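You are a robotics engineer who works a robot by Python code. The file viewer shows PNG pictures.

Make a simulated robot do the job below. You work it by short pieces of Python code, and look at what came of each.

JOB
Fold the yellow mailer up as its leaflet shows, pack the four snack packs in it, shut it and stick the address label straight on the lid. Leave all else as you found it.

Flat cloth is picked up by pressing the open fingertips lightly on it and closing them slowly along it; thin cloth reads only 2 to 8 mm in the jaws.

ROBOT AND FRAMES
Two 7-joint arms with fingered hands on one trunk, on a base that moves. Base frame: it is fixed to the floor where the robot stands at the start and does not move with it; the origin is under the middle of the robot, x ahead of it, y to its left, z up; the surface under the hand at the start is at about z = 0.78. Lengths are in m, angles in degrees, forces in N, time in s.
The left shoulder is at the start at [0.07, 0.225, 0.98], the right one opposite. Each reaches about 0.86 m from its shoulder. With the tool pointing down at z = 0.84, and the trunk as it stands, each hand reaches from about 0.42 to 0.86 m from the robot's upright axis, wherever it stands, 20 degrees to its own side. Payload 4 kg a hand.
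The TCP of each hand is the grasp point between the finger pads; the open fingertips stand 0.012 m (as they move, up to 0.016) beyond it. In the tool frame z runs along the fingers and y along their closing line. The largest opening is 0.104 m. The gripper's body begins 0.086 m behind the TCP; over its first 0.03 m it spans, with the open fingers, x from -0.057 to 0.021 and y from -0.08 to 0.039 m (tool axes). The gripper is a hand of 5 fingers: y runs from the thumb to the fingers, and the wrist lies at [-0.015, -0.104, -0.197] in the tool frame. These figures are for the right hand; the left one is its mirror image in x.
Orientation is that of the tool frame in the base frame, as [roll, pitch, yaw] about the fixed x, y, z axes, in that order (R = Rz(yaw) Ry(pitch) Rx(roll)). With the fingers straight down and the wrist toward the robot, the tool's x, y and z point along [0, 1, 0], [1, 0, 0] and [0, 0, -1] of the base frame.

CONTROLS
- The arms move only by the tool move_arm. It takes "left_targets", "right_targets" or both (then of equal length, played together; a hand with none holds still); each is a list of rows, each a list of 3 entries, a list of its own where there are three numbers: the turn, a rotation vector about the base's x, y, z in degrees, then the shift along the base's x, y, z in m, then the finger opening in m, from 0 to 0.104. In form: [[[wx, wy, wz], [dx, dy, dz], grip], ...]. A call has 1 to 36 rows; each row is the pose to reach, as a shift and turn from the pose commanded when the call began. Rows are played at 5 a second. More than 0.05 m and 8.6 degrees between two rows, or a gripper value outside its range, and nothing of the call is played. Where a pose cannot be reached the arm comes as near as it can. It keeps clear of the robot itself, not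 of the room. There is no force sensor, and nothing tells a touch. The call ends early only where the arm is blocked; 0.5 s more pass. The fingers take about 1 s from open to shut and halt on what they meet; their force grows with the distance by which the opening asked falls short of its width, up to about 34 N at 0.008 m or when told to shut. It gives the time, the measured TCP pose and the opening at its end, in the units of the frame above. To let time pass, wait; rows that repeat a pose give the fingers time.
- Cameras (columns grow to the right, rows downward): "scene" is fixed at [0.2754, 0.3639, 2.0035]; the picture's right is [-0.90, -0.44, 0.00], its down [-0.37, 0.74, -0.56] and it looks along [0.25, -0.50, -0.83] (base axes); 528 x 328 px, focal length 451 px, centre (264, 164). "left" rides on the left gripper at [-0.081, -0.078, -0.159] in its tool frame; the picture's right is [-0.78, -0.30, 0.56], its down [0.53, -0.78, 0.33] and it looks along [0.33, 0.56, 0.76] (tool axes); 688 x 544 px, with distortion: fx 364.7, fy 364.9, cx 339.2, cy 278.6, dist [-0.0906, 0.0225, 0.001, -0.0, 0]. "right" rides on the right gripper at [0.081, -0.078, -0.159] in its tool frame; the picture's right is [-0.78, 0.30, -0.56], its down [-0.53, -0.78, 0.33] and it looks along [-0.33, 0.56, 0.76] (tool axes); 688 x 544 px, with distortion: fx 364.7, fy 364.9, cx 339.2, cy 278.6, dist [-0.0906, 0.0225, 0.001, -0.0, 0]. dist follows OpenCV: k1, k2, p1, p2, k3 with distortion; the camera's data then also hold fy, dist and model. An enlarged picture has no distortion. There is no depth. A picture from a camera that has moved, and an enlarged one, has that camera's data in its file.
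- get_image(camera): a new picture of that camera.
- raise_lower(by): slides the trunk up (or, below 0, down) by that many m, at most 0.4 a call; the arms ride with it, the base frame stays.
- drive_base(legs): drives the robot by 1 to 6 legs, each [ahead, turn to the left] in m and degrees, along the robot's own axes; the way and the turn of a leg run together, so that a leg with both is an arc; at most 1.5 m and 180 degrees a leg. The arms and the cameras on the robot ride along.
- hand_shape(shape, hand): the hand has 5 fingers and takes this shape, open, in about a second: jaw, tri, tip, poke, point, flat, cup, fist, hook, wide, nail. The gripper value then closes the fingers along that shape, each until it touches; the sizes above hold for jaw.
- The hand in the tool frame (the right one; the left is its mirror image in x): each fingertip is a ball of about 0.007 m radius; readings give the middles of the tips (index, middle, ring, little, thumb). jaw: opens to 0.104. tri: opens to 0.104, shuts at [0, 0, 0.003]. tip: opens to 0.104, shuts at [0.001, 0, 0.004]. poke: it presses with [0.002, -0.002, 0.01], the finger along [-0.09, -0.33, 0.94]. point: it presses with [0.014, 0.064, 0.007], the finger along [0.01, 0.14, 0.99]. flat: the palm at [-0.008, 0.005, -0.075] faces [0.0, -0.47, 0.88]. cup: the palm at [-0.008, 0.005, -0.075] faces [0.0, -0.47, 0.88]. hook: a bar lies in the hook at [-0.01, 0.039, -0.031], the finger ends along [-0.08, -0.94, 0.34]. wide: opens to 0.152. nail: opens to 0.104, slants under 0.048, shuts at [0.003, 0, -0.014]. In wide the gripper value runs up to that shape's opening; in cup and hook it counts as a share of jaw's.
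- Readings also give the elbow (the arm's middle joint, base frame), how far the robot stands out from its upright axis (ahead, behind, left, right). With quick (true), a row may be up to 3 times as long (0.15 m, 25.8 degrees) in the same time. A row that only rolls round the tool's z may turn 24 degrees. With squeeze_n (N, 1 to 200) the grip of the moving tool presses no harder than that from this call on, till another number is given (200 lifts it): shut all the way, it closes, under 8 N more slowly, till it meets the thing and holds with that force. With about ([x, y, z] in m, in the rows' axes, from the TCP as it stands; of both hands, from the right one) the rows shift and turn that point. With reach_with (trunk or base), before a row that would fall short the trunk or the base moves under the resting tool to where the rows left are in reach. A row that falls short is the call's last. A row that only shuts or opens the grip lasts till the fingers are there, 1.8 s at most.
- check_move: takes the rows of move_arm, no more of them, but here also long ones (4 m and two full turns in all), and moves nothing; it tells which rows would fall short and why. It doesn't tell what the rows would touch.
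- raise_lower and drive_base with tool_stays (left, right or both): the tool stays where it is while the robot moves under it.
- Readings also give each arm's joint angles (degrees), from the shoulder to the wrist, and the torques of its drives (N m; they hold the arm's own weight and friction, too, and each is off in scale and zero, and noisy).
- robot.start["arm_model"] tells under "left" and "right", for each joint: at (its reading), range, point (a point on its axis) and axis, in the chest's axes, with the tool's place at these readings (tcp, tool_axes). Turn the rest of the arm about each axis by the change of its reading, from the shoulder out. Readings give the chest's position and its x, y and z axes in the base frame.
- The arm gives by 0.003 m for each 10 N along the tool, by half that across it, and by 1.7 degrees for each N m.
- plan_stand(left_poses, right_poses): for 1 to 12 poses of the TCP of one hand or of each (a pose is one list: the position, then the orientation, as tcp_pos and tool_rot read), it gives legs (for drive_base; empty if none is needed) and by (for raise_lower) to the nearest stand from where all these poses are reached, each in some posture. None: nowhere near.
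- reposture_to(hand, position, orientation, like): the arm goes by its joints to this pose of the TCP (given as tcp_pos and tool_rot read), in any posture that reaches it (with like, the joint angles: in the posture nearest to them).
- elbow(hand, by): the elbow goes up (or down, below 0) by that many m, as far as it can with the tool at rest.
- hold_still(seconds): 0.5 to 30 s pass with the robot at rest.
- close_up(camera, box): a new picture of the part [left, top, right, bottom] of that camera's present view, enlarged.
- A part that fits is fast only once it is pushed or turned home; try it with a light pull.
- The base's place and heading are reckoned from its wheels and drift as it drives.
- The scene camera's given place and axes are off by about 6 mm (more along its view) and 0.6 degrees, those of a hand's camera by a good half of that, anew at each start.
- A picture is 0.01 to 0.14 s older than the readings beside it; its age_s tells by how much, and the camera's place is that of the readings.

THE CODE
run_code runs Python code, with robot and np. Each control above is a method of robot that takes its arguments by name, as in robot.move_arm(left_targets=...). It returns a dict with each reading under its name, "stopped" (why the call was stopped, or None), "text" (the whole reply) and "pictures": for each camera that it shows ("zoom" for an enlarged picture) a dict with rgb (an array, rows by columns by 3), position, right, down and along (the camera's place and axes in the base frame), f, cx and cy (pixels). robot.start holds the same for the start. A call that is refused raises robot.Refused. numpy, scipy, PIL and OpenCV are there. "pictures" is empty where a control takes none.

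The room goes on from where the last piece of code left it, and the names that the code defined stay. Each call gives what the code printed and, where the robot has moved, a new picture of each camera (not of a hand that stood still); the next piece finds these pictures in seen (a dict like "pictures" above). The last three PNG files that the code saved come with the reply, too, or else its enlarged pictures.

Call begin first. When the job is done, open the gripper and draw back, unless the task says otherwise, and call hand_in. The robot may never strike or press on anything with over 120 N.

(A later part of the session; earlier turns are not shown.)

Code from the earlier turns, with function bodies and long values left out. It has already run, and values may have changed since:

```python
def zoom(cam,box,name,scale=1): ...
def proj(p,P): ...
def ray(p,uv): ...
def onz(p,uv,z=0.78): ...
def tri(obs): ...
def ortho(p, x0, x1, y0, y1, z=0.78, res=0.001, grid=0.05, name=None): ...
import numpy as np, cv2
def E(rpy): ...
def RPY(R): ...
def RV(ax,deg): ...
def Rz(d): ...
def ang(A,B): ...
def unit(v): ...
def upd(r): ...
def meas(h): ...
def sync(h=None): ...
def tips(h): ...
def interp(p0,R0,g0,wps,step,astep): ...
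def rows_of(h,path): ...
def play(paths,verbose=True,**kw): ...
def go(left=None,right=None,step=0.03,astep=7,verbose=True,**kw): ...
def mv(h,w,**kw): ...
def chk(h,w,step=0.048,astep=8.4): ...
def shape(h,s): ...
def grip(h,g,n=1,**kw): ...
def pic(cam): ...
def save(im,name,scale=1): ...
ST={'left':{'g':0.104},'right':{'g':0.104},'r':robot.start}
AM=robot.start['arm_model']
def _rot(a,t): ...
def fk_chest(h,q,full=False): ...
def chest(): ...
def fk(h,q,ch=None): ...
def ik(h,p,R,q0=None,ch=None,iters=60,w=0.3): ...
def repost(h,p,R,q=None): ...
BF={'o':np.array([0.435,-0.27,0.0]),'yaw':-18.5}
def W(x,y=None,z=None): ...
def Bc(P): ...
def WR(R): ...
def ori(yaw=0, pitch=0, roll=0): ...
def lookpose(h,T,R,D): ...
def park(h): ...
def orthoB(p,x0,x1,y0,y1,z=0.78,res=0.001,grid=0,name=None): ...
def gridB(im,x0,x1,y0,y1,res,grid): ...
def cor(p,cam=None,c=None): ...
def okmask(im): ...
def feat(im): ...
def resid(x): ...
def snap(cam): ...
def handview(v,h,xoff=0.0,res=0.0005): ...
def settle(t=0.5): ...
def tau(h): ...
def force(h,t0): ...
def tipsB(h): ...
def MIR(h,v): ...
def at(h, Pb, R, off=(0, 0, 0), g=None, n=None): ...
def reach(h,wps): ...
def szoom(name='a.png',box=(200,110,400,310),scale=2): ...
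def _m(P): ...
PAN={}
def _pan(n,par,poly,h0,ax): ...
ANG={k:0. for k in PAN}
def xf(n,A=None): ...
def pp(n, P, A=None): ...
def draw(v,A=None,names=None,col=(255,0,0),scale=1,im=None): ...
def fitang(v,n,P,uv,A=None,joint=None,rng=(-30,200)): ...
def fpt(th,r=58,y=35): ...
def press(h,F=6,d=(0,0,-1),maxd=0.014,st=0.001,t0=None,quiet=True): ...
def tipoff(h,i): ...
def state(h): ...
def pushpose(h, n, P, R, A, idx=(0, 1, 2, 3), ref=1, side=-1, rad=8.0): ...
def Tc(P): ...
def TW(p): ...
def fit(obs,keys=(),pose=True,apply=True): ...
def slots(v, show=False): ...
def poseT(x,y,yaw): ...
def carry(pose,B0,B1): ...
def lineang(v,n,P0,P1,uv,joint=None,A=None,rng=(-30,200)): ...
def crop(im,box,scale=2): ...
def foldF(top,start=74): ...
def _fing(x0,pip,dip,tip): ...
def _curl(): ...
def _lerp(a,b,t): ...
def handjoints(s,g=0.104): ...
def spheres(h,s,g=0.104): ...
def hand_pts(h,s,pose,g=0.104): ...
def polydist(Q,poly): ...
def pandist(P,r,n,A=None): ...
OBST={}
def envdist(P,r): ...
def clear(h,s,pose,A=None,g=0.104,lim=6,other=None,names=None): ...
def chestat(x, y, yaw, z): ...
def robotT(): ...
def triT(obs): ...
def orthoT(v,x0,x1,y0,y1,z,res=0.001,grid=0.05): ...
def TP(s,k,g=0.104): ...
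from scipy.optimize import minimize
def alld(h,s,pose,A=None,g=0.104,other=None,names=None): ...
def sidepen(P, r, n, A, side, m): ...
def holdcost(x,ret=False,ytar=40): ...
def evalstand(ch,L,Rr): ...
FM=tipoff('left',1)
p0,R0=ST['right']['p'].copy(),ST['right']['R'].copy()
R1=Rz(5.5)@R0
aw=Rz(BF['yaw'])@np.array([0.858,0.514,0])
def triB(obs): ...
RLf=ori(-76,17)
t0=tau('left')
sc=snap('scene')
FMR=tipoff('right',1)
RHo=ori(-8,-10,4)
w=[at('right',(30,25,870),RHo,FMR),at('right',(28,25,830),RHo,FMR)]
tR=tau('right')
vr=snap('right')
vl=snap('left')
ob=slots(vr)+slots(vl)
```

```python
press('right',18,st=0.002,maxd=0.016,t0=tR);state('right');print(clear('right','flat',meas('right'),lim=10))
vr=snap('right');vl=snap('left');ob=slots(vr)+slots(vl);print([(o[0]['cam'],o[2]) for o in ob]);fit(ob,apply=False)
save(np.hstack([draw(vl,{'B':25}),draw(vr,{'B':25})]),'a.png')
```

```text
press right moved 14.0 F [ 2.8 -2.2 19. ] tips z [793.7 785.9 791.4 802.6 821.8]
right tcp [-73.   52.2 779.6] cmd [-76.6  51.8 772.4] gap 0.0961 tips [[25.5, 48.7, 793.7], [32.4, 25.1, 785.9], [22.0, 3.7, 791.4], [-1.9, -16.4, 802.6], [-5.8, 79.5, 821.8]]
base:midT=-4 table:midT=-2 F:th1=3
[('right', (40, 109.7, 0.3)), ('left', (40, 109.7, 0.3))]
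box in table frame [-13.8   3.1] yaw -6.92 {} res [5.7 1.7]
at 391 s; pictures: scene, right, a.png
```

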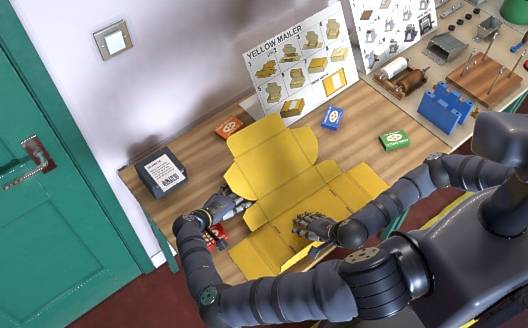

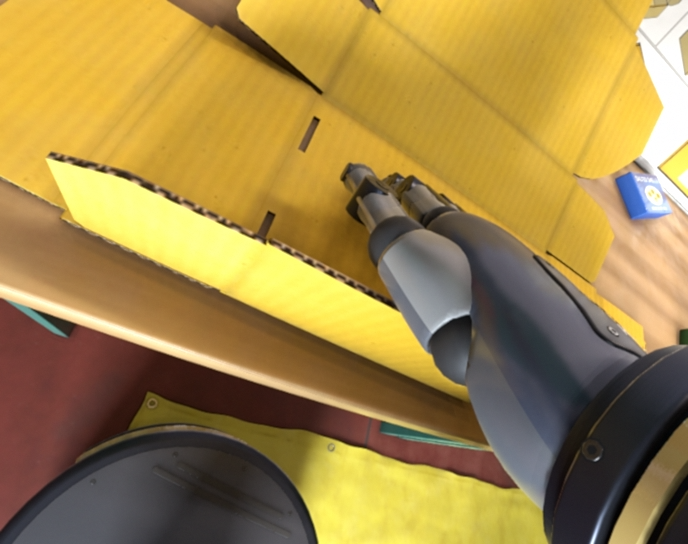

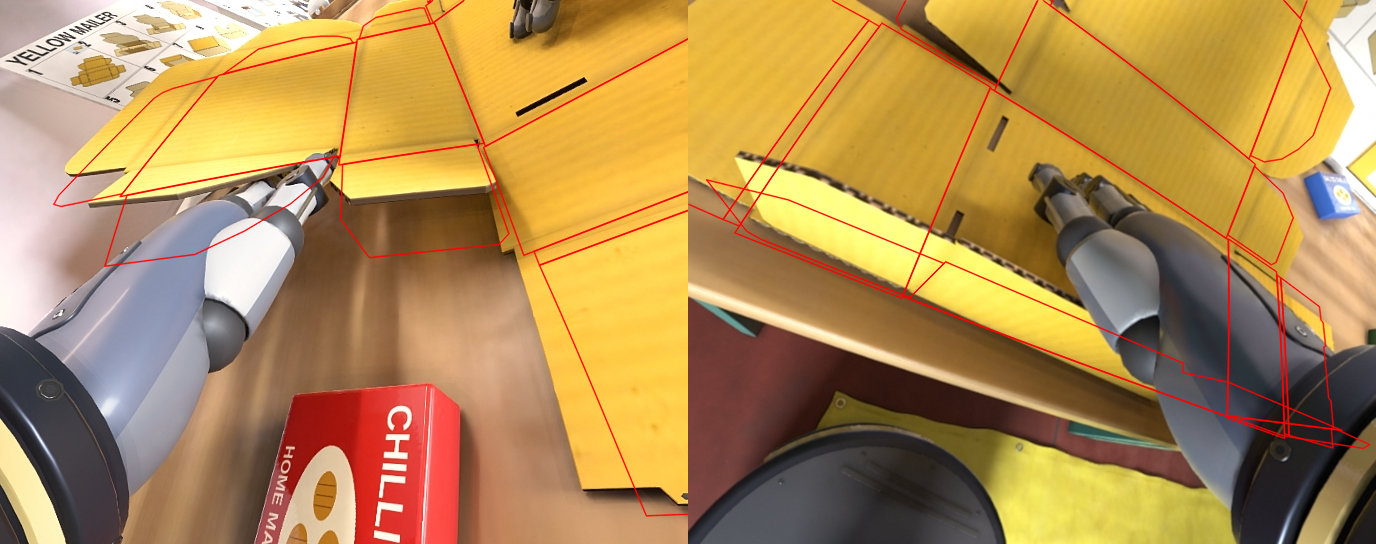

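```python
fit([o for o in ob if o[0]['cam']=='left']+[(vl,'IL',(68.5,267),(583,489)),(vr,'SL',(75,189),(212,26)),(vr,'base',(74,-114),(549,250)),(vr,'base',(74,114),(322,93)),(vr,'IR',(68.5,-267),(641,323))])
Ho=hand_pts('right','flat',meas('right'))
def pushcost(x,th,prev,ret=False):
    A={'B':th,'eBL':12};R=ori(*x[2:5])
    w=at('left',pp('B',(74+x[0],x[1],-8),A),R,TP('flat','idx'))
    if ret: return w
    P,r,nm=hand_pts('left','flat',w);c=0
    for n,wt,m in (('B',1,-0.5),('lid',0.6,-0.5 if th<95 else 2),('dL',0.12,1),('eBL',0.5,2),('tuck',0.3,3)):
        c+=wt*sidepen(P,r,n,A,-1,m).max()**2
    for k,d in envdist(P,r).items(): c+=np.maximum(0,10-d.min())**2
    for n in('SL','IL','base'): c+=np.maximum(0,8-pandist(P,r,n,A).min())**2
    rt=np.interp(th,[30,70,95],[100,80,56]);yt=np.interp(th,[30,80,120],[80,60,40])
    c+=0.03*(x[0]-rt)**2+0.01*(x[1]-yt)**2+0.01*((x[2:5]-prev[2:5])**2).sum()+0.05*max(0,-100-x[2])**2+0.02*max(0,abs(x[4])-25)**2
    return c
PL={};prev=np.array([105,85,-78,17,0.])
for th in (35,45,55,65,75,85,95,105,115,125,135):
    s=minimize(pushcost,prev,args=(th,prev),method='Nelder-Mead',options=dict(maxfev=300,initial_simplex=prev+np.vstack([np.zeros(5),np.diag([-8,-8,-6,-4,-6])])))
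    prev=s.x;w=pushcost(s.x,th,prev,True);PL[th]=w
    print(th,np.round(s.x),round(s.fun,1),reach('left',[w]),clear('left','flat',w,{'B':th,'eBL':12},other=Ho))
```

```text
box in table frame [-16.1   4.9] yaw -8.85 {} res [3.8 8.1 4.  4.3 6.2 4. ]
35 [ 96.  88. -88.  33. -19.] 8.5 ['X41'] dL:idx1=-1 lid:idxT=-0 eBL:th3=5
45 [ 91.  85. -91.  36. -19.] 1.6 ['X40'] lid:idxT=0 eBL:th3=2 dL:thT=2
55 [ 87.  83. -94.  37. -20.] 2.2 ['X42'] lid:idxT=0 dL:thT=1 eBL:th3=2
65 [  82.   80. -100.   39.  -23.] 2.8 ['X60'] dL:thT=-1 lid:idxT=0 eBL:thT=2 B:idxT=4
75 [  75.   73. -104.   38.  -27.] 2.7 ['X63'] dL:thT=-1 lid:idxT=0 B:idxT=0 eBL:thT=2
85 [  66.   54. -104.   35.  -30.] 1.8 ['X55'] B:thT=-1 lid:thT=-0 dL:thT=1 eBL:thT=2
95 [  56.   53. -103.   33.  -30.] 1.2 ['X41'] B:thT=-1 eBL:th3=2 lid:thT=4
105 [  56.   47. -102.   31.  -29.] 0.7 ['X21'] B:thT=-1 lid:thT=3 eBL:th3=4
115 [  56.   43. -101.   30.  -27.] 0.2 ['5'] B:thT=-1 lid:thT=2 eBL:th3=4
125 [  56.   40. -101.   27.  -26.] 0.1 ['15'] B:idxT=0 lid:thT=2 eBL:th2=6
135 [  56.   40. -100.   25.  -25.] 0.0 ['20'] B:idxT=-0 lid:thT=4 hand:idxT=6
at 391 s; pictures: none, as the robot has not moved
```

```python
def wristd(h,w):
    c,C=chest();sh=c+C@np.array(AM[h]['point'][1]);return np.linalg.norm(w[0]+w[1]@MIR(h,[-0.015,-0.1044,-0.1973])-sh)*1000
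print(wristd('left',PL[115]),wristd('left',PL[125]),wristd('left',PL[135]),wristd('left',meas('left')))
def pc2(x,th,prev):
    return pushcost(x,th,prev)+0.2*max(0,wristd('left',pushcost(x,th,prev,True))-622)**2
PL={};prev=np.array([105,85,-78,17,0.])
for th in (35,45,55,65,75,85,95,105,115,125,135):
    s=minimize(pc2,prev,args=(th,prev),method='Nelder-Mead',options=dict(maxfev=400,initial_simplex=prev+np.vstack([np.zeros(5),np.diag([-8,-8,-6,-4,-6])])))
    prev=s.x;w=pushcost(s.x,th,prev,True);PL[th]=w
    print(th,np.round(s.x),round(s.fun,1),reach('left',[w]),clear('left','flat',w,{'B':th,'eBL':12},other=Ho))
```

```text
643.832860149123 626.4157582334258 614.169605873472 572.0789819094866
35 [ 95. 106. -87.  23.  -6.] 27.1 ['31'] dL:idx1=-9 lid:idxT=0 eBL:th3=2
45 [ 93. 104. -87.  27.  -8.] 16.5 ['29'] dL:idx1=-7 lid:idxT=0 eBL:th3=3
55 [ 87.  85. -94.  27.  -8.] 4.3 ['26'] dL:idx1=-3 lid:idx2=-0 eBL:th2=3
65 [ 82.  83. -97.  27.  -8.] 3.8 ['23'] lid:idxT=-0 dL:idx2=2 eBL:th3=2 B:idxT=5
75 [  76.   82. -100.   26.  -10.] 4.9 ['21'] lid:idxT=0 B:idxT=1 eBL:th3=2 dL:thT=3
85 [  69.   82. -101.   24.  -16.] 7.5 ['19'] B:idxT=0 dL:thT=0 lid:idxT=1 eBL:thT=1
95 [  57.   64. -104.   14.  -25.] 5.9 ['17'] dL:thT=-2 B:idxT=0 lid:thT=2 eBL:thT=3
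105 [  56.   48. -102.   12.  -28.] 0.6 ['20'] B:idxT=-0 lid:thT=2 dL:th3=5
115 [  56.   42. -100.   12.  -26.] 0.1 ['26'] B:idxT=-0 lid:thT=3
125 [  56.   40. -100.   12.  -25.] 0.0 ['28'] B:idxT=0
135 [  56.   40. -100.   12.  -25.] 0.0 ['29'] B:idxT=0 hand:idxT=6
at 391 s; pictures: none, as the robot has not moved
```

```python
mv('left',[PL[t] for t in (35,45,55,65,75,85)],step=0.008,astep=3);settle()
print(np.round(force('right',tR),1))
vr=snap('right');vl=snap('left')
save(np.hstack([draw(vl,{'B':85}),draw(vr,{'B':85})]),'a.png')
```

```text
left pos [ 0.5861 -0.1725  0.7919] err mm [-3.2  0.1  4.3] deg 1.0 gap 0.0 q [47.4, 37.5, -61.3, 36.9, 127.3, -93.7, -104.9]
[ 4.9 -1.1 19.3]
at 397 s; pictures: scene, left, a.png
```

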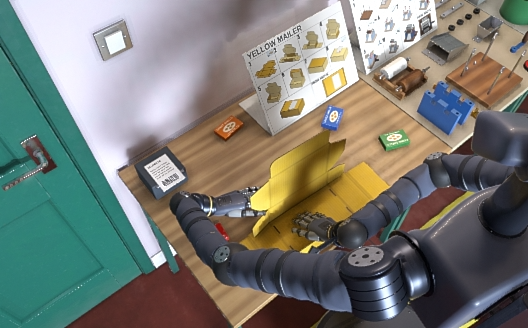

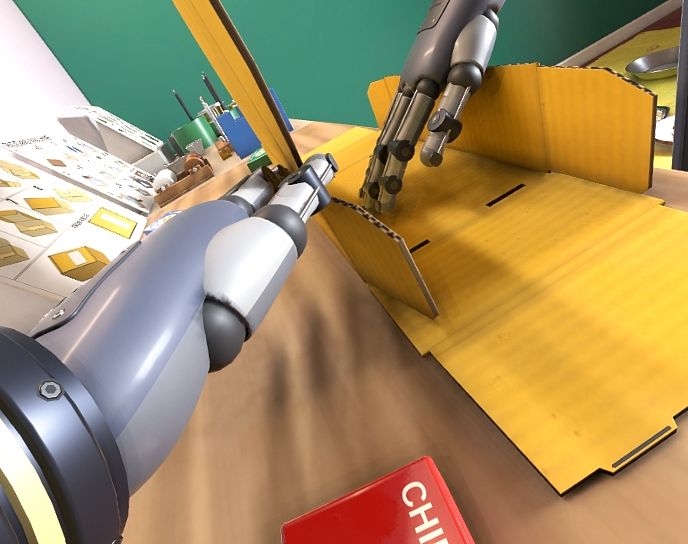

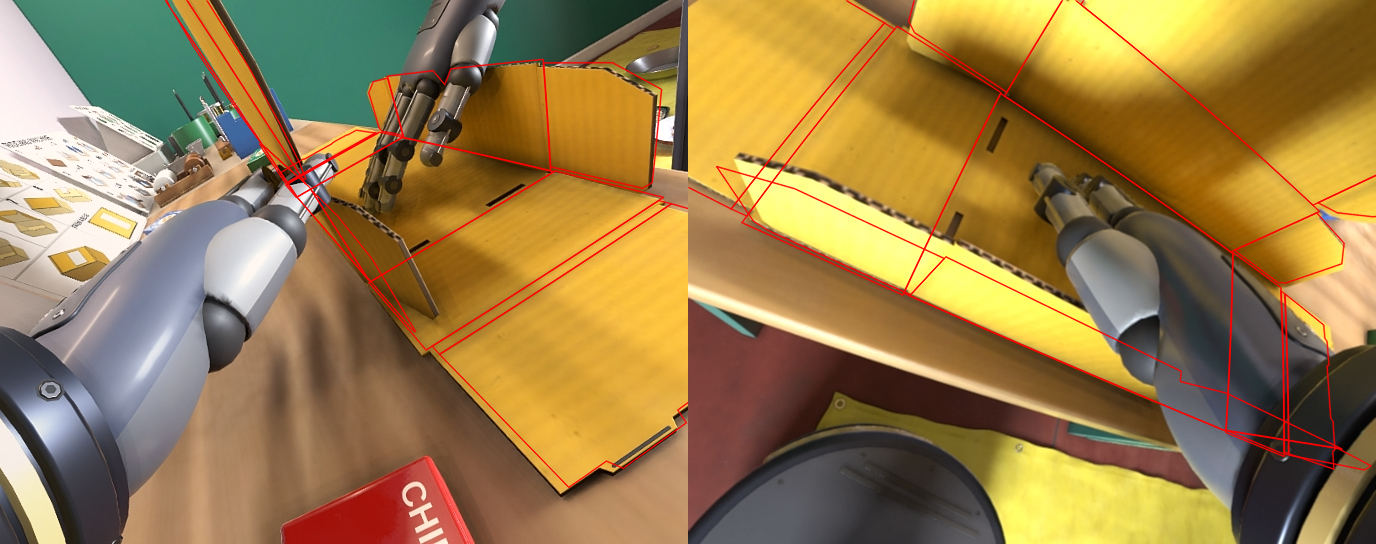

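```python
settle();tL=tau('left')
mv('left',[PL[t] for t in (95,105,115)],step=0.006,astep=3);settle()
print(np.round(force('right',tR),1),np.round(force('left',tL),1))
vr=snap('right');vl=snap('left')
save(np.hstack([draw(vl,{'B':115}),draw(vr,{'B':115})]),'a.png')
```

```text
left pos [ 0.5489 -0.1756  0.7941] err mm [2.5 5.8 3.8] deg 2.6 gap 0.0959 q [48.7, 40.7, -68.6, 51.7, 124.1, -87.8, -87.2]
[  3.6 -13.   23.8] [ 5.4 11.3  1.2]
at 402 s; pictures: scene, left, a.png
```

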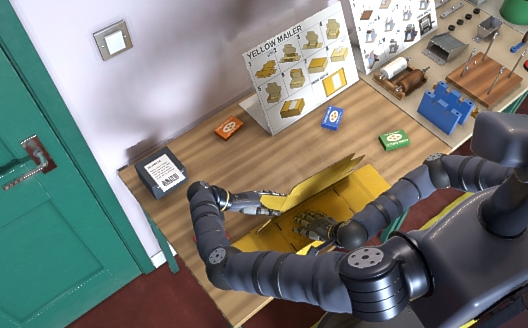

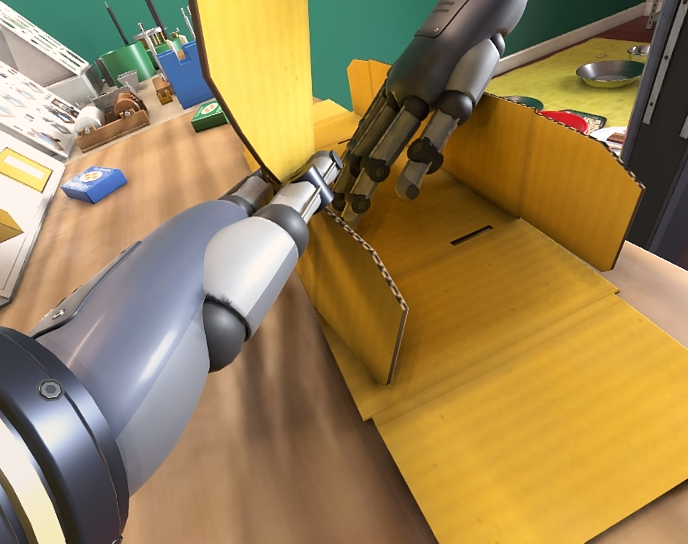

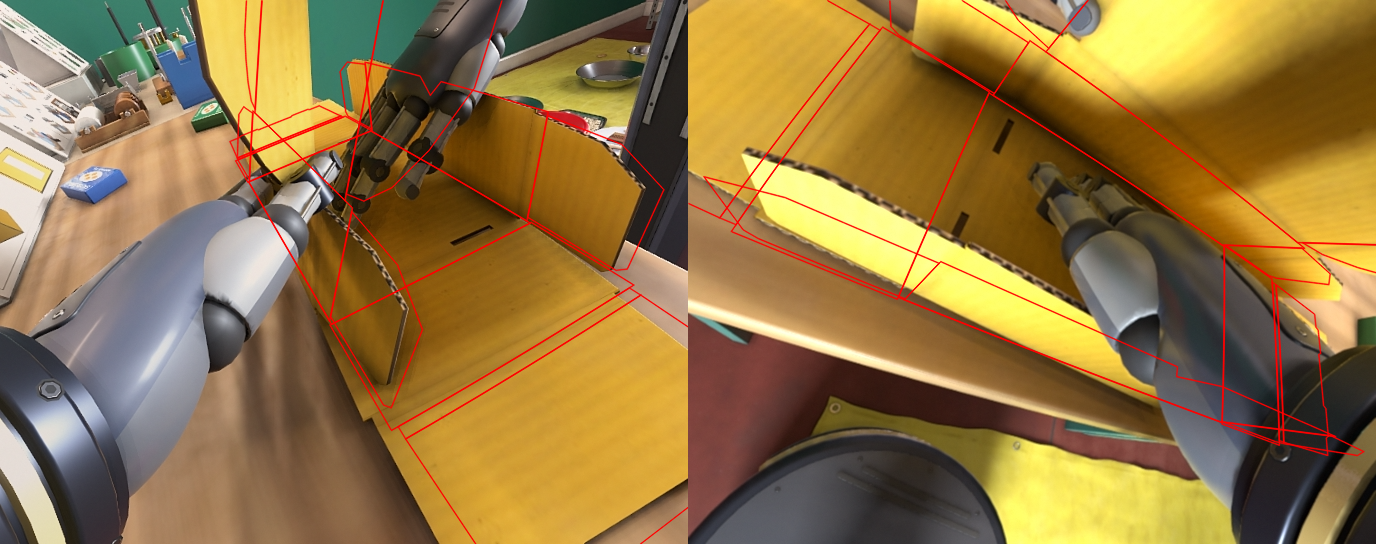

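```python
mv('left',[PL[t] for t in (105,95,85,75,65)],step=0.008,astep=3);settle()
print(np.round(force('right',tR),1),np.round(force('left',tL),1))
mv('left',[at('left',(150,130,860),ori(-92,22,-5),TP('flat','idx')),at('left',(160,230,880),ori(-80,15,0),TP('flat','idx'))],step=0.015)
vr=snap('right');vl=snap('left')
save(np.hstack([draw(vl,{'B':70}),draw(vr,{'B':70})]),'a.png')
```

```text
left pos [ 0.6101 -0.1853  0.7871] err mm [-1.5  0.9  0.4] deg 0.2 gap 0.0959 q [45.3, 37.9, -57.3, 35.8, 130.4, -88.4, -110.1]
[ 4.1  9.3 18. ] [-2.2 -1.3 -1.5]
left pos [ 0.704  -0.0517  0.8334] err mm [-3.2  1.8  1.4] deg 0.4 gap 0.0959 q [39.5, 62.3, -54.9, 54.0, 134.9, -71.4, -103.4]
at 411 s; pictures: scene, right, left, a.png
```

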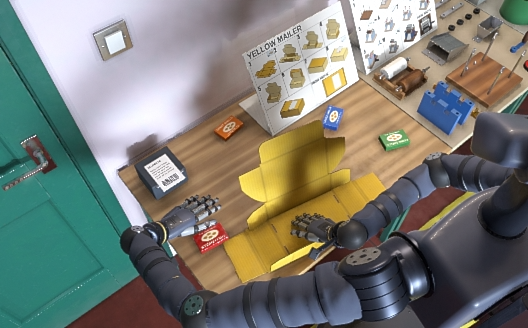

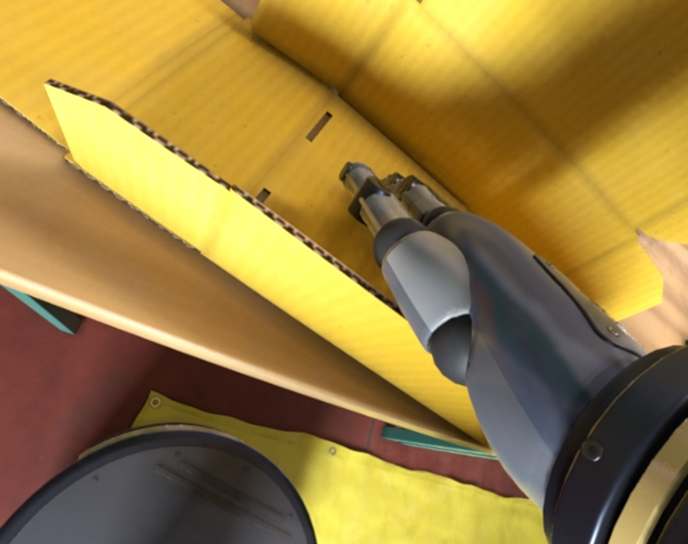

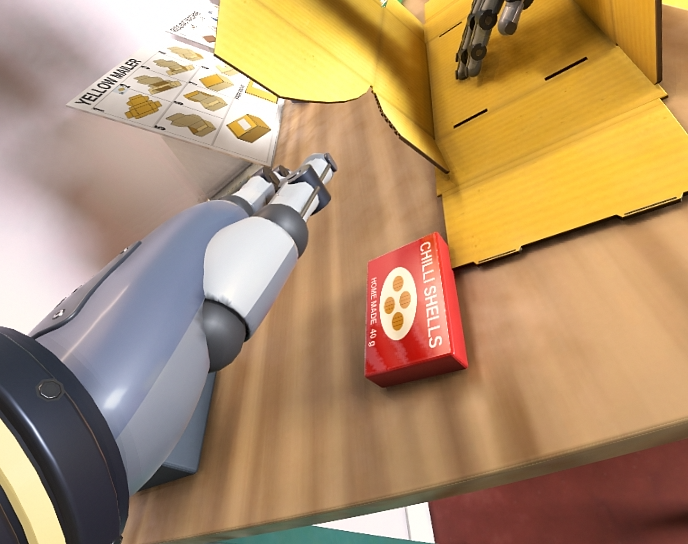

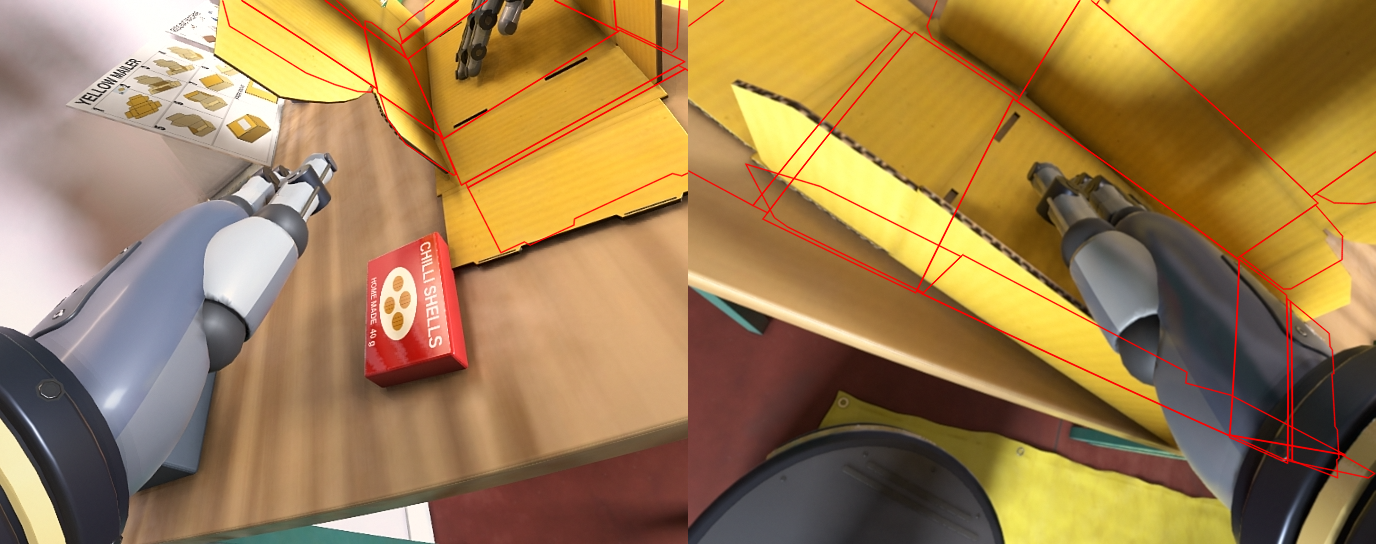

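```python
mv('right',[(ST['right']['p']+[0,0,0.035],None),at('right',(10,20,880),RHo,FMR),(W(-0.06,-0.07,0.96),ori(5,-8))],step=0.015)
mv('left',(W(0.07,0.28,0.95),ori(-65,0)))
vr=snap('right');vl=snap('left');BF.update(poseT(-10,8,-16))
ob=slots(vr)+slots(vl);print(len(ob));fit(ob)
save(np.hstack([draw(vl,{'B':65}),draw(vr,{'B':65})]),'a.png')
```

```text
right pos [ 0.3352 -0.2955  0.9613] err mm [0.  0.1 1.3] deg 0.2 gap 0.0961 q [67.4, 17.1, -85.2, 128.3, 41.8, -101.5, 86.9]
left pos [ 0.6094 -0.0454  0.9513] err mm [-3.6  0.8  1.3] deg 0.4 gap 0.0959 q [37.5, 91.9, -54.9, 107.8, 116.9, -46.1, -53.9]
8
box in table frame [-27.3   9.7] yaw -17.93 {} res [0.5 0.7 1.  1.  1.  0.5 0.8 0.5]
at 418 s; pictures: scene, right, left, a.png
```

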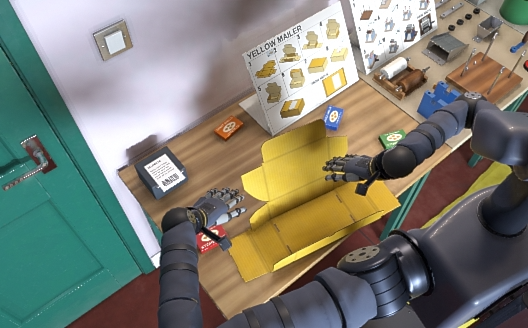

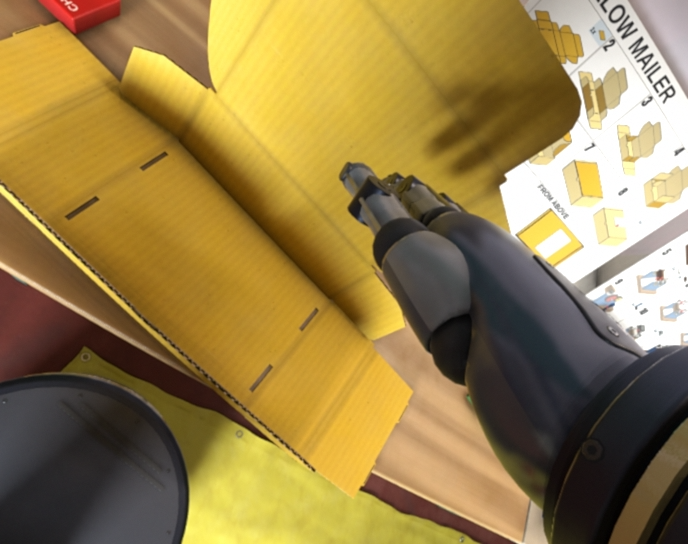

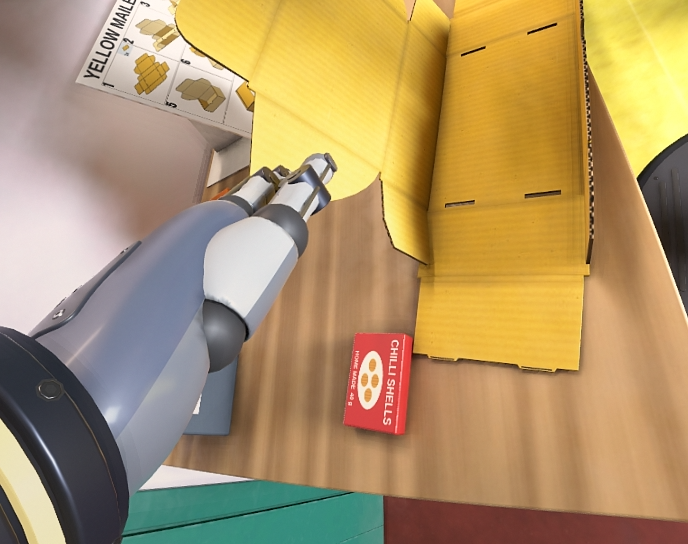

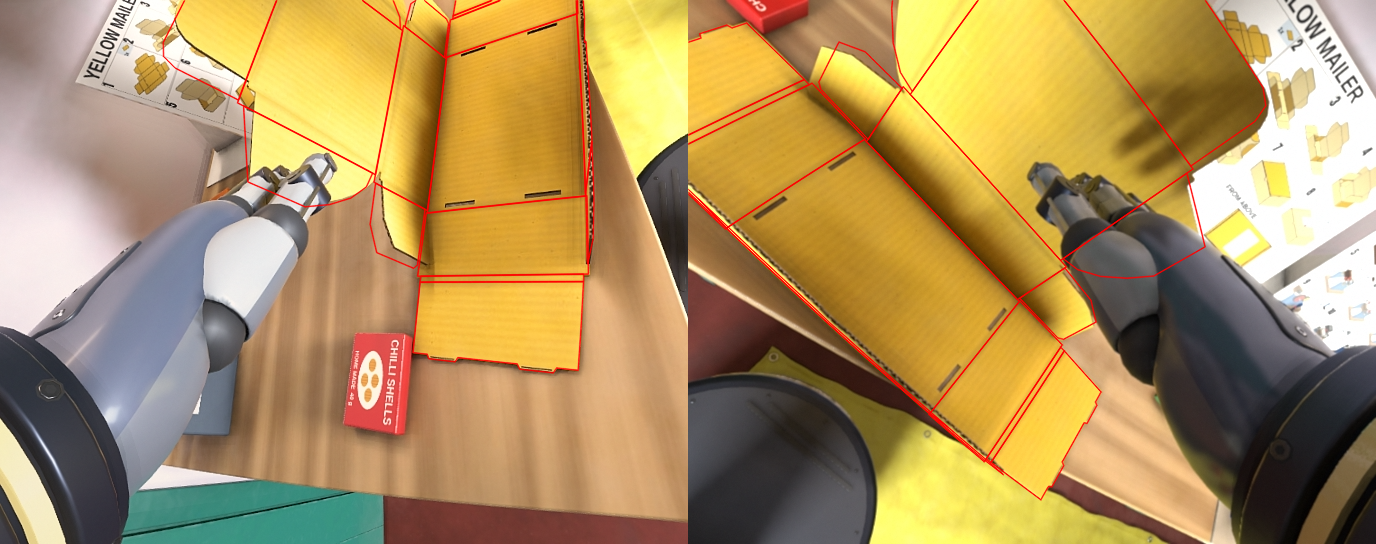

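```python
fit(ob+[(vl,'B',(146.5,113),(381,172)),(vr,'B',(146.5,113),(216,92)),(vl,'eBL',(129,183),(393,247)),(vr,'eBL',(129,183),(133,47)),(vl,'lid',(291.5,102),(250,83)),(vr,'lid',(291.5,-102),(506,181))],['B','eBL','lid'])
OBST['red']=(np.array([152,268,794.]),Rz(-19),np.array([30,45,13.]))
shape('left','point');settle(1);print(ST['r']['left_fingertips'])
PT_=tipoff('left',0)
Hh=at('right',(28,20,783),RHo,FMR);Ho=hand_pts('right','flat',Hh)
def plan_push(h,s,off,n,joint,ths,x0,rfun,side=-1,Aex={},other=None,margins={},wprev=0.01,g=0.104,extra=None,tipname=('idxT','idx3'),rad=8,wmax=620,verbose=True):
    # x = flat x, flat y, yaw, pitch, roll ; rfun(th) -> wanted flat point
    out={};prev=np.array(x0,float)
    for th in ths:
        A={**(Aex(th) if callable(Aex) else Aex),**({joint:th} if joint else {})};tgt=np.array(rfun(th),float)
        def mk(x): return at(h,pp(n,(x[0],x[1],side*rad),A),ori(*x[2:5]),off)
        def cost(x):
            w=mk(x);P,r,nm=hand_pts(h,s,w,g);tip=np.isin(nm,tipname);c=0
            for k in PAN:
                d=pandist(P,r,k,A);m=margins.get(k,8)
                if k==n:
                    c+=sidepen(P[~tip],r[~tip],k,A,side,margins.get(k,4)).max()**2+sidepen(P[tip],r[tip],k,A,side,-1).max()**2
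                else:
                    d=np.where(tip,d+max(0,m-1),d);c+=np.maximum(0,m-d.min())**2+0.05*(np.maximum(0,m-d)**2).sum()
            for k,d in envdist(P,r).items(): c+=np.maximum(0,(4 if k=='table' else 12)-d.min())**2
            if other is not None:
                c+=np.maximum(0,margins.get('hand',6)-((np.linalg.norm(P[:,None]-other[0][None],axis=2)-r[:,None]-other[1][None]).min()))**2
            c+=0.2*max(0,wristd(h,w)-wmax)**2+0.2*max(0,290-wristd(h,w))**2
            c+=0.08*((x[:2]-tgt)**2).sum()+wprev*((x[2:]-prev[2:])**2).sum()+0.002*((x[2:]-np.array(x0[2:]))**2).sum()
            return c+(extra(x,w,th) if extra else 0)
        st=np.r_[tgt,prev[2:]]
        sol=minimize(cost,st,method='Nelder-Mead',options=dict(maxfev=260,initial_simplex=st+np.vstack([np.zeros(5),np.diag([3,3,8,8,8])]),xatol=0.3,fatol=0.05))
        prev=sol.x;out[th]=mk(sol.x)
        if verbose: print(th,np.round(sol.x),round(sol.fun,1),reach(h,[out[th]])[0],clear(h,s,out[th],A,g=g,other=other,lim=7))
    return out
PL=plan_push('left','point',PT_,'B','B',(58,70,82,94,106,116,126,136),(130,35,-110,35,-15),lambda th:(128,35),other=Ho,margins={'dL':12,'eBL':12,'lid':6,'hand':0})
```

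```text
box in table frame [-27.6   9.2] yaw -18.17 {'B': 73.6, 'eBL': 11.4, 'lid': -2.1} res [0.9 1.5 0.8 1.7 1.2 0.2 1.2 0.2 5.  8.9 1.5 1.2 2.4 2.1]
[[-0.014, 0.0614, 0.0003], [0.0087, -0.0073, -0.058], [0.0251, -0.0097, -0.0627], [0.0374, -0.0097, -0.0668], [-0.0179, 0.0314, -0.0272]]
58 [138.  22. -99.  11. -27.] 292.3 X4 lid:idx1=-1 B:idx3=-1 dL:th1=7
70 [ 125.   34. -102.   -4.  -30.] 17.3 16 B:idxT=-0 lid:idx2=4
82 [ 128.   35. -103.    3.  -28.] 3.1 16 B:idxT=-0 lid:idx2=6
94 [ 128.   35. -104.    8.  -26.] 2.1 16 B:idxT=-0
106 [ 128.   35. -105.   12.  -24.] 1.5 17 B:idxT=-0
116 [ 128.   35. -106.   16.  -23.] 1.0 16 B:idxT=-0
126 [ 128.   35. -107.   19.  -21.] 0.7 17 B:idxT=0
136 [ 128.   35. -107.   22.  -20.] 0.5 16 B:idxT=0
at 420 s; pictures: scene, left
```

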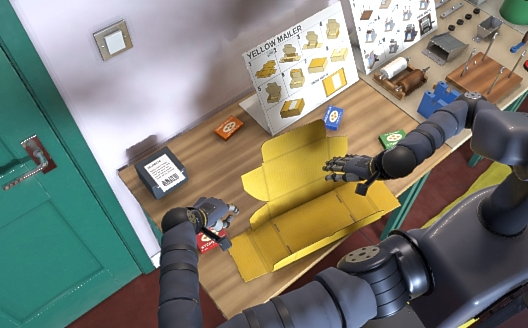

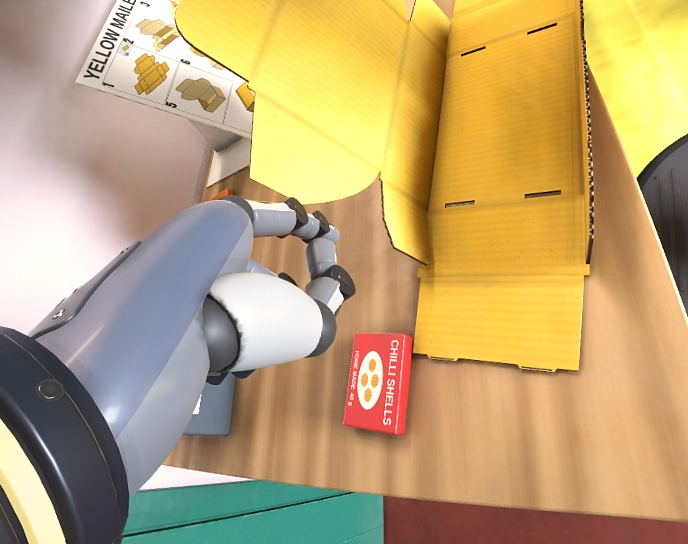

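```python
lib13=r'''
def pathclear(h,s,wps,A=None,g=None,other=None,lim=5,start=None,names=None):
    st=start or (ST[h]['p'],ST[h]['R']);path=interp(st[0],st[1],ST[h]['g'],wps,0.008,4);worst={}
    for i,(p,R,gg) in enumerate(path):
        D,P,r,nm=alld(h,s,(p,R),A,gg if g is None else g,other,names)
        for k,d in D.items():
            if d.min()<lim and d.min()<worst.get(k,(1e9,))[0]: worst[k]=(d.min(),nm[np.argmin(d)],i)
    return ' '.join('%s:%s=%.0f@%d/%d'%(k,v[1],v[0],v[2]+1,len(path)) for k,v in worst.items()) or 'clear'
def sh(w,dx=0,dy=0,dz=0,g=None): return (w[0]+Rz(BF['yaw'])@np.array([dx,dy,dz])/1000,w[1],g,None)
def hp(h,s,g=0.104): return hand_pts(h,s,meas(h),g)
def both(A=None,name='a.png',names=None):
    global vl,vr
    vl=snap('left');vr=snap('right');save(np.hstack([draw(vl,A,names),draw(vr,A,names)]),name)
'''
open('lib13.py','w').write(lib13);exec(lib13)
FMR=tipoff('right',1)
w=[at('right',(20,15,890),RHo,FMR),at('right',(28,20,840),RHo,FMR),at('right',(28,20,795),RHo,FMR)]
print(pathclear('right','flat',w),reach('right',w))
mv('right',w,step=0.02);press('right',18,st=0.003,maxd=0.03);tR=ST['right']['t0'];state('right')
wl=[sh(PL[70],25,190,30),sh(PL[70],12,100,5),sh(PL[70],6,0,0)]
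print(pathclear('left','point',wl),reach('left',wl),chk('left',wl))
```

```text
clear ['15', '19', '22']
right pos [ 0.3632 -0.1875  0.7958] err mm [ 0.2 -1.6  0.1] deg 0.2 gap 0.0961 q [51.3, -0.1, -101.9, 102.6, 22.6, -91.4, 103.5]
press right moved 24.0 F [ 3.6  0.9 19.6] tips z [794.6 786.8 792.1 803.2 823.1]
right tcp [-77.7  27.8 780.3] cmd [-79.6  25.1 771.7] gap 0.0961 tips [[19.3, 45.0, 794.6], [31.6, 22.9, 786.8], [25.3, 0.3, 792.1], [6.2, -24.5, 803.2], [-17.5, 69.1, 823.1]]
clear ['X36', 'X7', '14'] left hand would fall short: row 1, 2 (row 1: the arm is stretched; short by 0.018 m and 7.0 degrees; another posture of the arm reaches the last pose; with reach_with the robot looks for a place from which the rows are in reach)
left fingertips at the last pose, as now bent (base frame): [[0.513, -0.289, 0.828], [0.595, -0.282, 0.871], [0.608, -0.292, 0.868], [0.617, -0.301, 0.865], [0.542, -0.277, 0.856]]
at 433 s; pictures: scene, right
```

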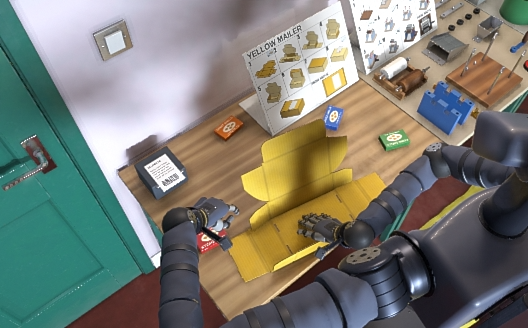

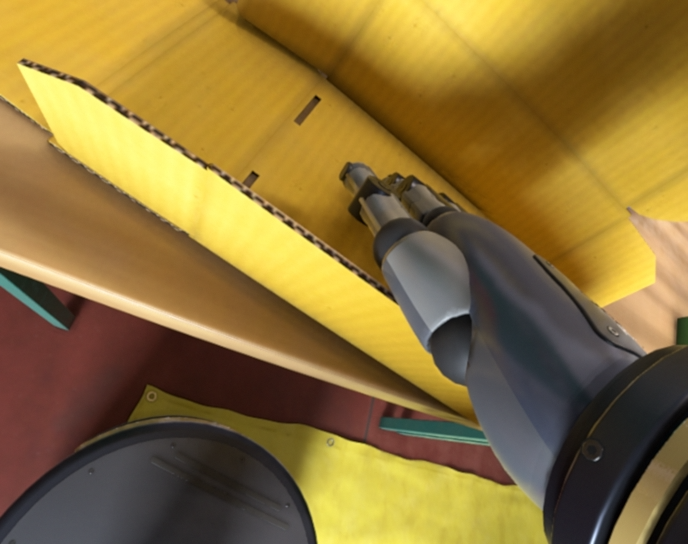

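```python
wl=[at('left',(125,225,860),ori(-82,-2,-20),PT_),at('left',(122,130,838),ori(-92,-4,-28),PT_),sh(PL[70],6,0,0)]
print(pathclear('left','point',wl),reach('left',wl));t=chk('left',wl);print(t[:200])
if 'fall short' not in t:
    mv('left',wl,step=0.015,astep=5);settle();tL=tau('left')
    mv('left',[PL[t] for t in (70,82,94,106)],step=0.006,astep=3);settle()
    print(np.round(force('right',tR),1),np.round(force('left',tL),1))
    both({'B':106})
```

```text
clear ['19', '15', '15']
every row is in reach
left fingertips at the last pose, as now bent (base frame): [[0.513, -0.289, 0.828], [0.595, -0.282, 0.871], [0.608, -0.292, 0.868], [0.617, -0.301, 0.865], [0.542, -0.277, 0.856
left pos [ 0.5678 -0.257   0.8261] err mm [-1.8  1.4  1.6] deg 0.4 gap 0.0 q [61.5, 19.0, -68.2, 32.1, 100.6, -99.7, -79.9]
left pos [ 0.5412 -0.2393  0.8187] err mm [1.  0.8 0.7] deg 1.0 gap 0.0959 q [54.3, 27.3, -63.5, 43.2, 110.8, -98.6, -88.6]
[ 4.4  1.6 22.6] [ 6.3  0.4 -1.4]
at 443 s; pictures: scene, left, a.png
```

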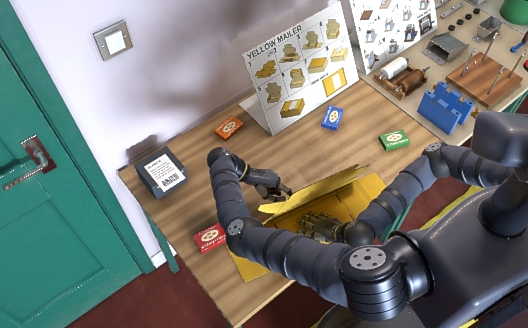

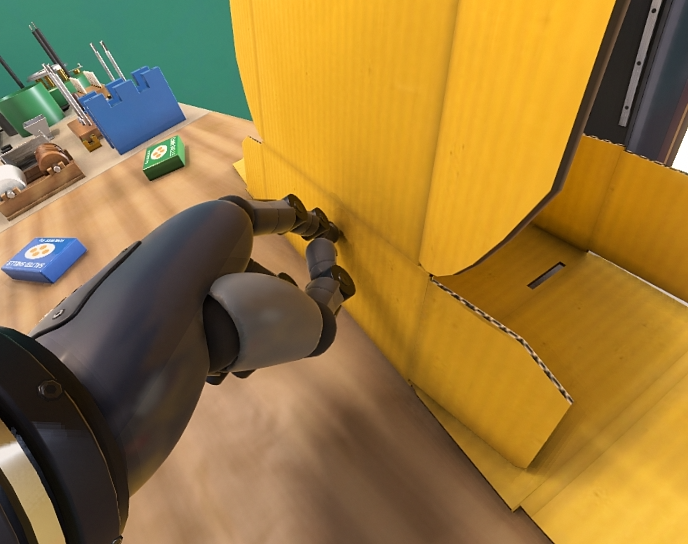

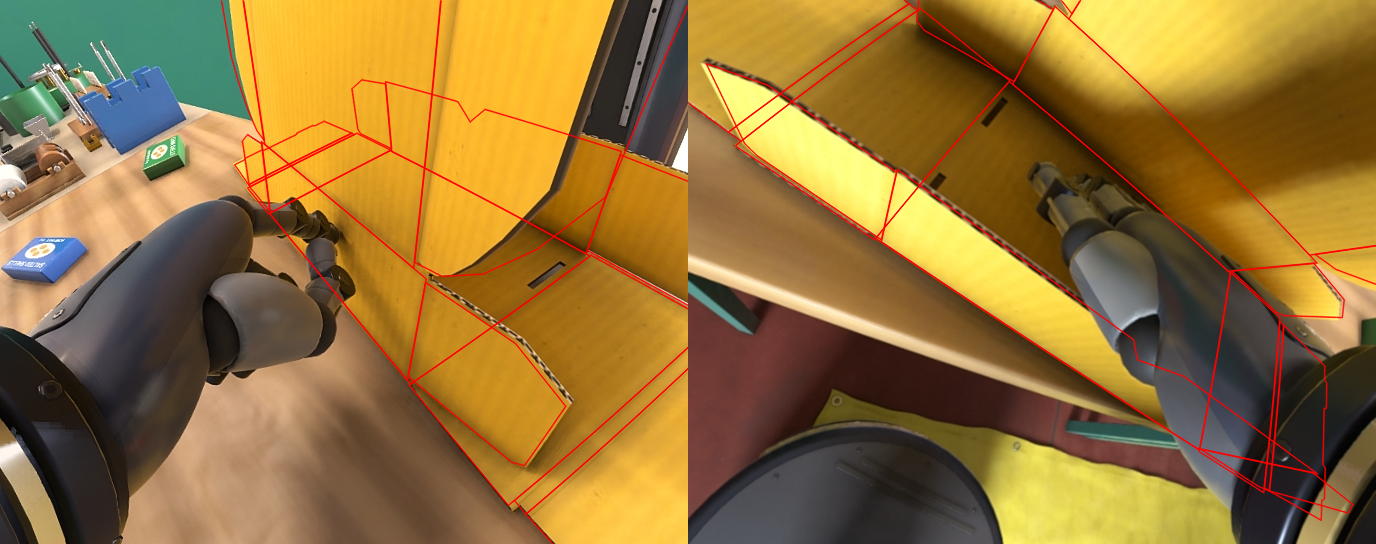

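```python
for t in (116,126,136):
    mv('left',PL[t],step=0.005,astep=3,verbose=False);settle()
    F=force('left',tL);print(t,np.round(force('right',tR),1),np.round(F,1))
    if np.linalg.norm(F)>18: break
settle(2)
v1=snap('left');v2=snap('right')
mv('left',[PL[t] for t in (126,116,106,94,82)],step=0.008,astep=4);settle(1)
vl=snap('left');vr=snap('right')
save(np.vstack([np.hstack([draw(v1,{'B':136}),draw(v2,{'B':136})]),np.hstack([draw(vl,{'B':92}),draw(vr,{'B':92})])]),'a.png')
```

```text
116 [ 4.4  0.9 23.7] [6.2 0.3 0.4]
126 [ 4.8  1.6 22. ] [ 1.9 -0.5  2.1]
136 [ 4.5  1.3 20.5] [ 2.5 -1.   6. ]
left pos [ 0.556  -0.2476  0.8256] err mm [-2.5  2.2  0.3] deg 0.2 gap 0.0959 q [58.5, 23.4, -65.7, 39.3, 104.2, -99.6, -81.5]
at 456 s; pictures: scene, left, a.png
```

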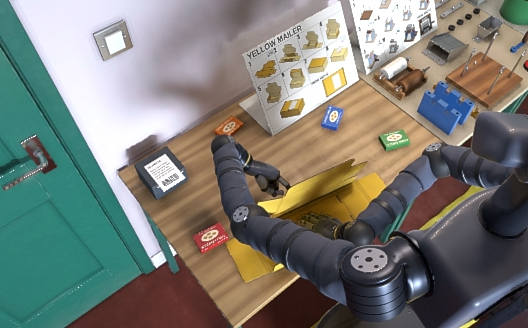

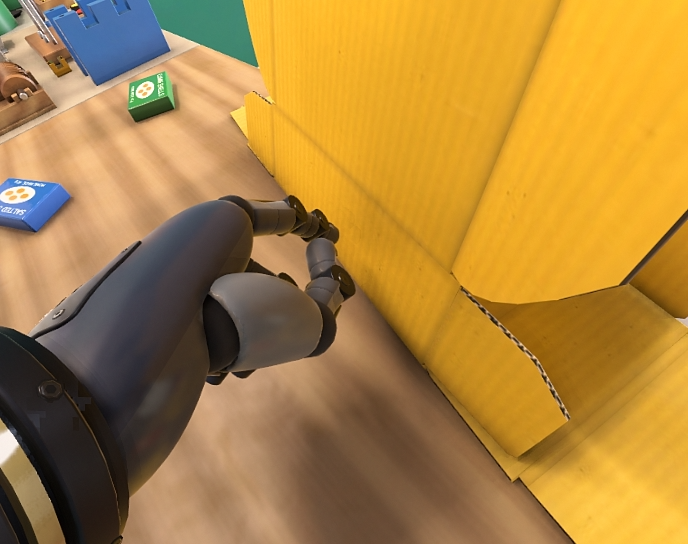

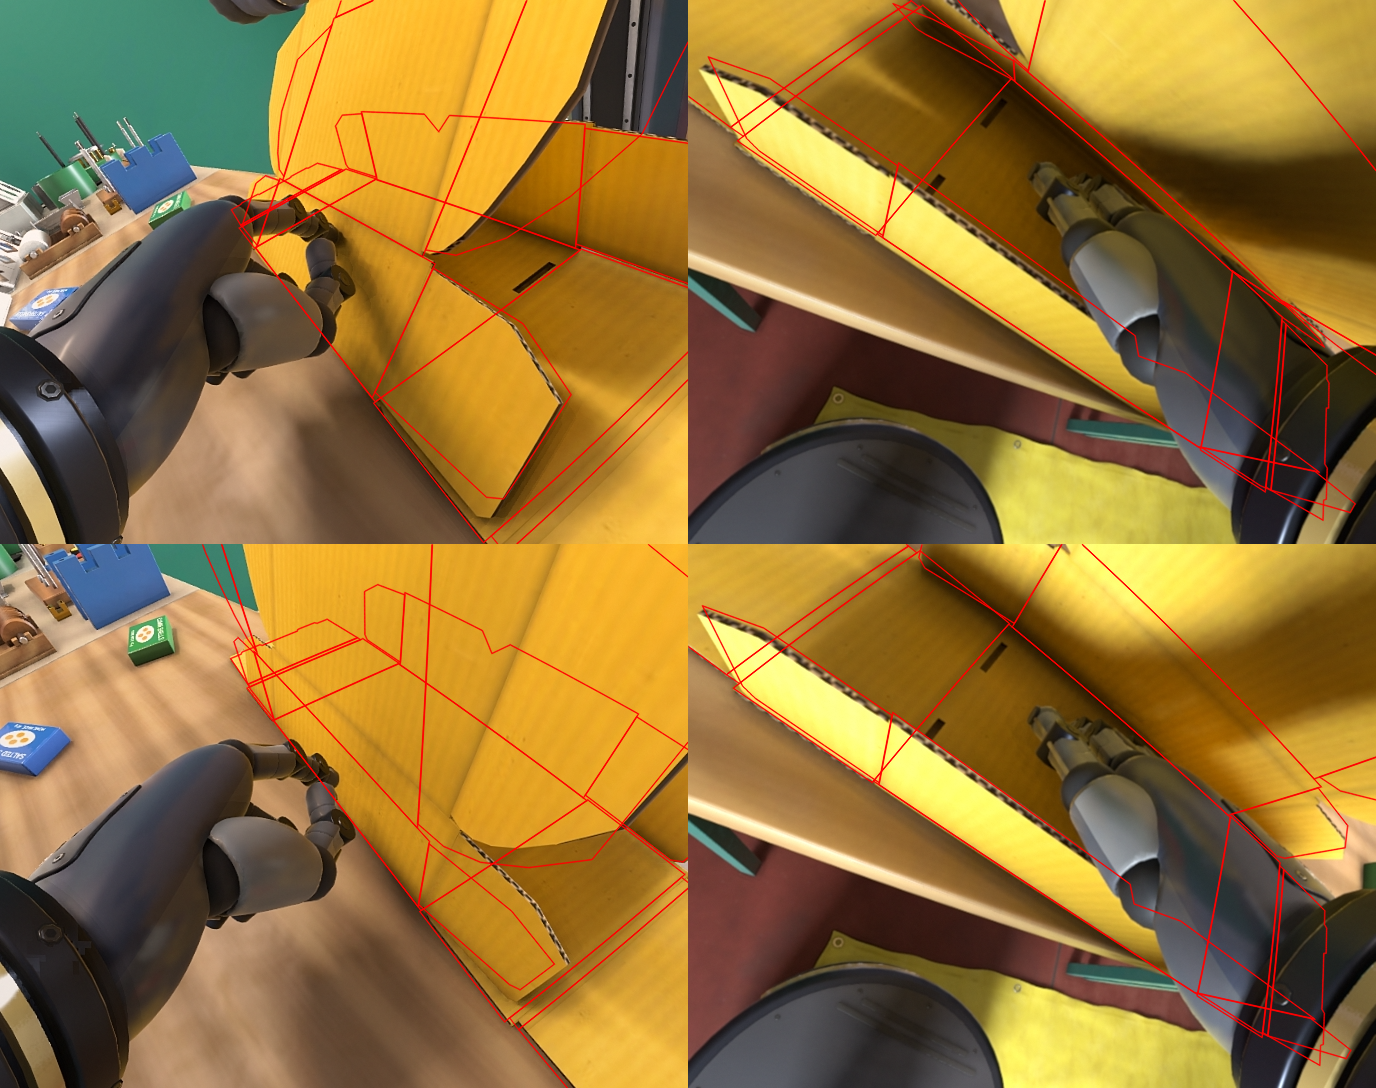

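```python
print(fitang(v1,'B',(146.5,113,0),(434,266)),fitang(vl,'B',(146.5,113,0),(462,288)))
ims=[crop(vl,(420,250,520,330),3)]
for t in (10,20):
    settle(t);v=snap('left');ims.append(crop(v,(420,250,520,330),3))
save(np.hstack(ims),'a.png')
```

```text
(136.0, 2.7) (106.75, 6.8)
at 487 s; pictures: scene, a.png
```

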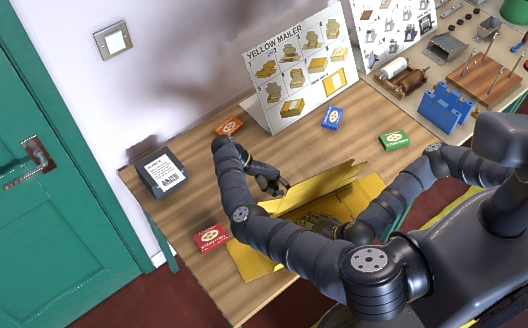

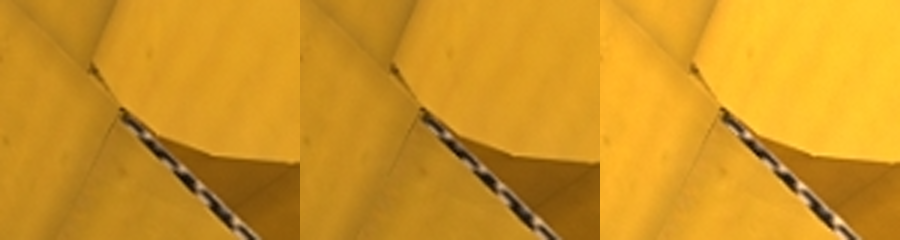

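```python
fit([(vl,'B',(146.5,113,0),(462,288)),(vl,'dL',(210,169,-1),(625,283)),(vl,'eBL',(129,183,0),(569,417)),(vl,'dL',(150,104,0),(452,273)),(vr,'B',(146.5,-113),(632,256))],['B','dL','eBL'],pose=False)
ANG['lid']=0
Ho=hp('right','flat')
PB=plan_push('left','point',PT_,'lid','B',(112,100,90,80,70,60,54),(225,75,-55,45,0),lambda th:(225,72),side=1,Aex=lambda th:{'lid':-0.52*min(28,max(0,106-th))},other=Ho,margins={'dL':10,'eBL':10,'hand':25})
```

```text
box in table frame [-27.6   9.2] yaw -18.17 {'B': 159.2, 'dL': 49.6, 'eBL': 20.7} res [ 47.9   0.4  18.9  51.5 108.7]
112 [236.  83. -54.  30.  12.] 200.0 16 lid:idxT=-2 dL:mid1=0
100 [229.  68. -44.  25.   6.] 273.7 12 lid:idxT=-2 dL:ring1=-1
90 [230.  70. -39.  16.  -4.] 274.2 18 lid:idxT=-2 dL:ring1=-1
80 [233.  69. -37.   9. -14.] 276.6 28 lid:idxT=-2 dL:ring1=-1
70 [230.  74. -35.  -1. -17.] 287.9 37 lid:idxT=-2 dL:mid1=-1
60 [233.  74. -34.  -5. -23.] 291.0 48 lid:idxT=-2 dL:mid1=-2
54 [259.  69. -52. -30. -31.] 160.0 23 lid:idxT=-2 tuck:idx2=6 dL:mid1=6
at 487 s; pictures: none, as the robot has not moved
```

```python
ANG.update(B=106,dL=0,eBL=0,lid=0)
print(fitang(vl,'dL',(210,169,-1),(625,283),rng=(-30,100)),fitang(vl,'eBL',(129,183,0),(569,417),rng=(-30,100)),fitang(vl,'eBL',(142,158,0),(537,360),rng=(-30,100)))
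mv('left',[sh(PL[70],6,0,0),at('left',(122,130,838),ori(-92,-4,-28),PT_),at('left',(125,235,865),ori(-82,5,-15),PT_),at('left',(90,290,900),ori(-70,20,0),PT_)],step=0.015,astep=5)
both()
```

```text
(-16.75, 8.6) (7.0, 5.2) (7.25, 6.6)
left pos [ 0.6846 -0.0223  0.881 ] err mm [-3.6  3.   1.7] deg 0.1 gap 0.0959 q [27.6, 69.4, -40.6, 62.5, 138.3, -74.5, -101.8]
at 493 s; pictures: scene, left, a.png
```

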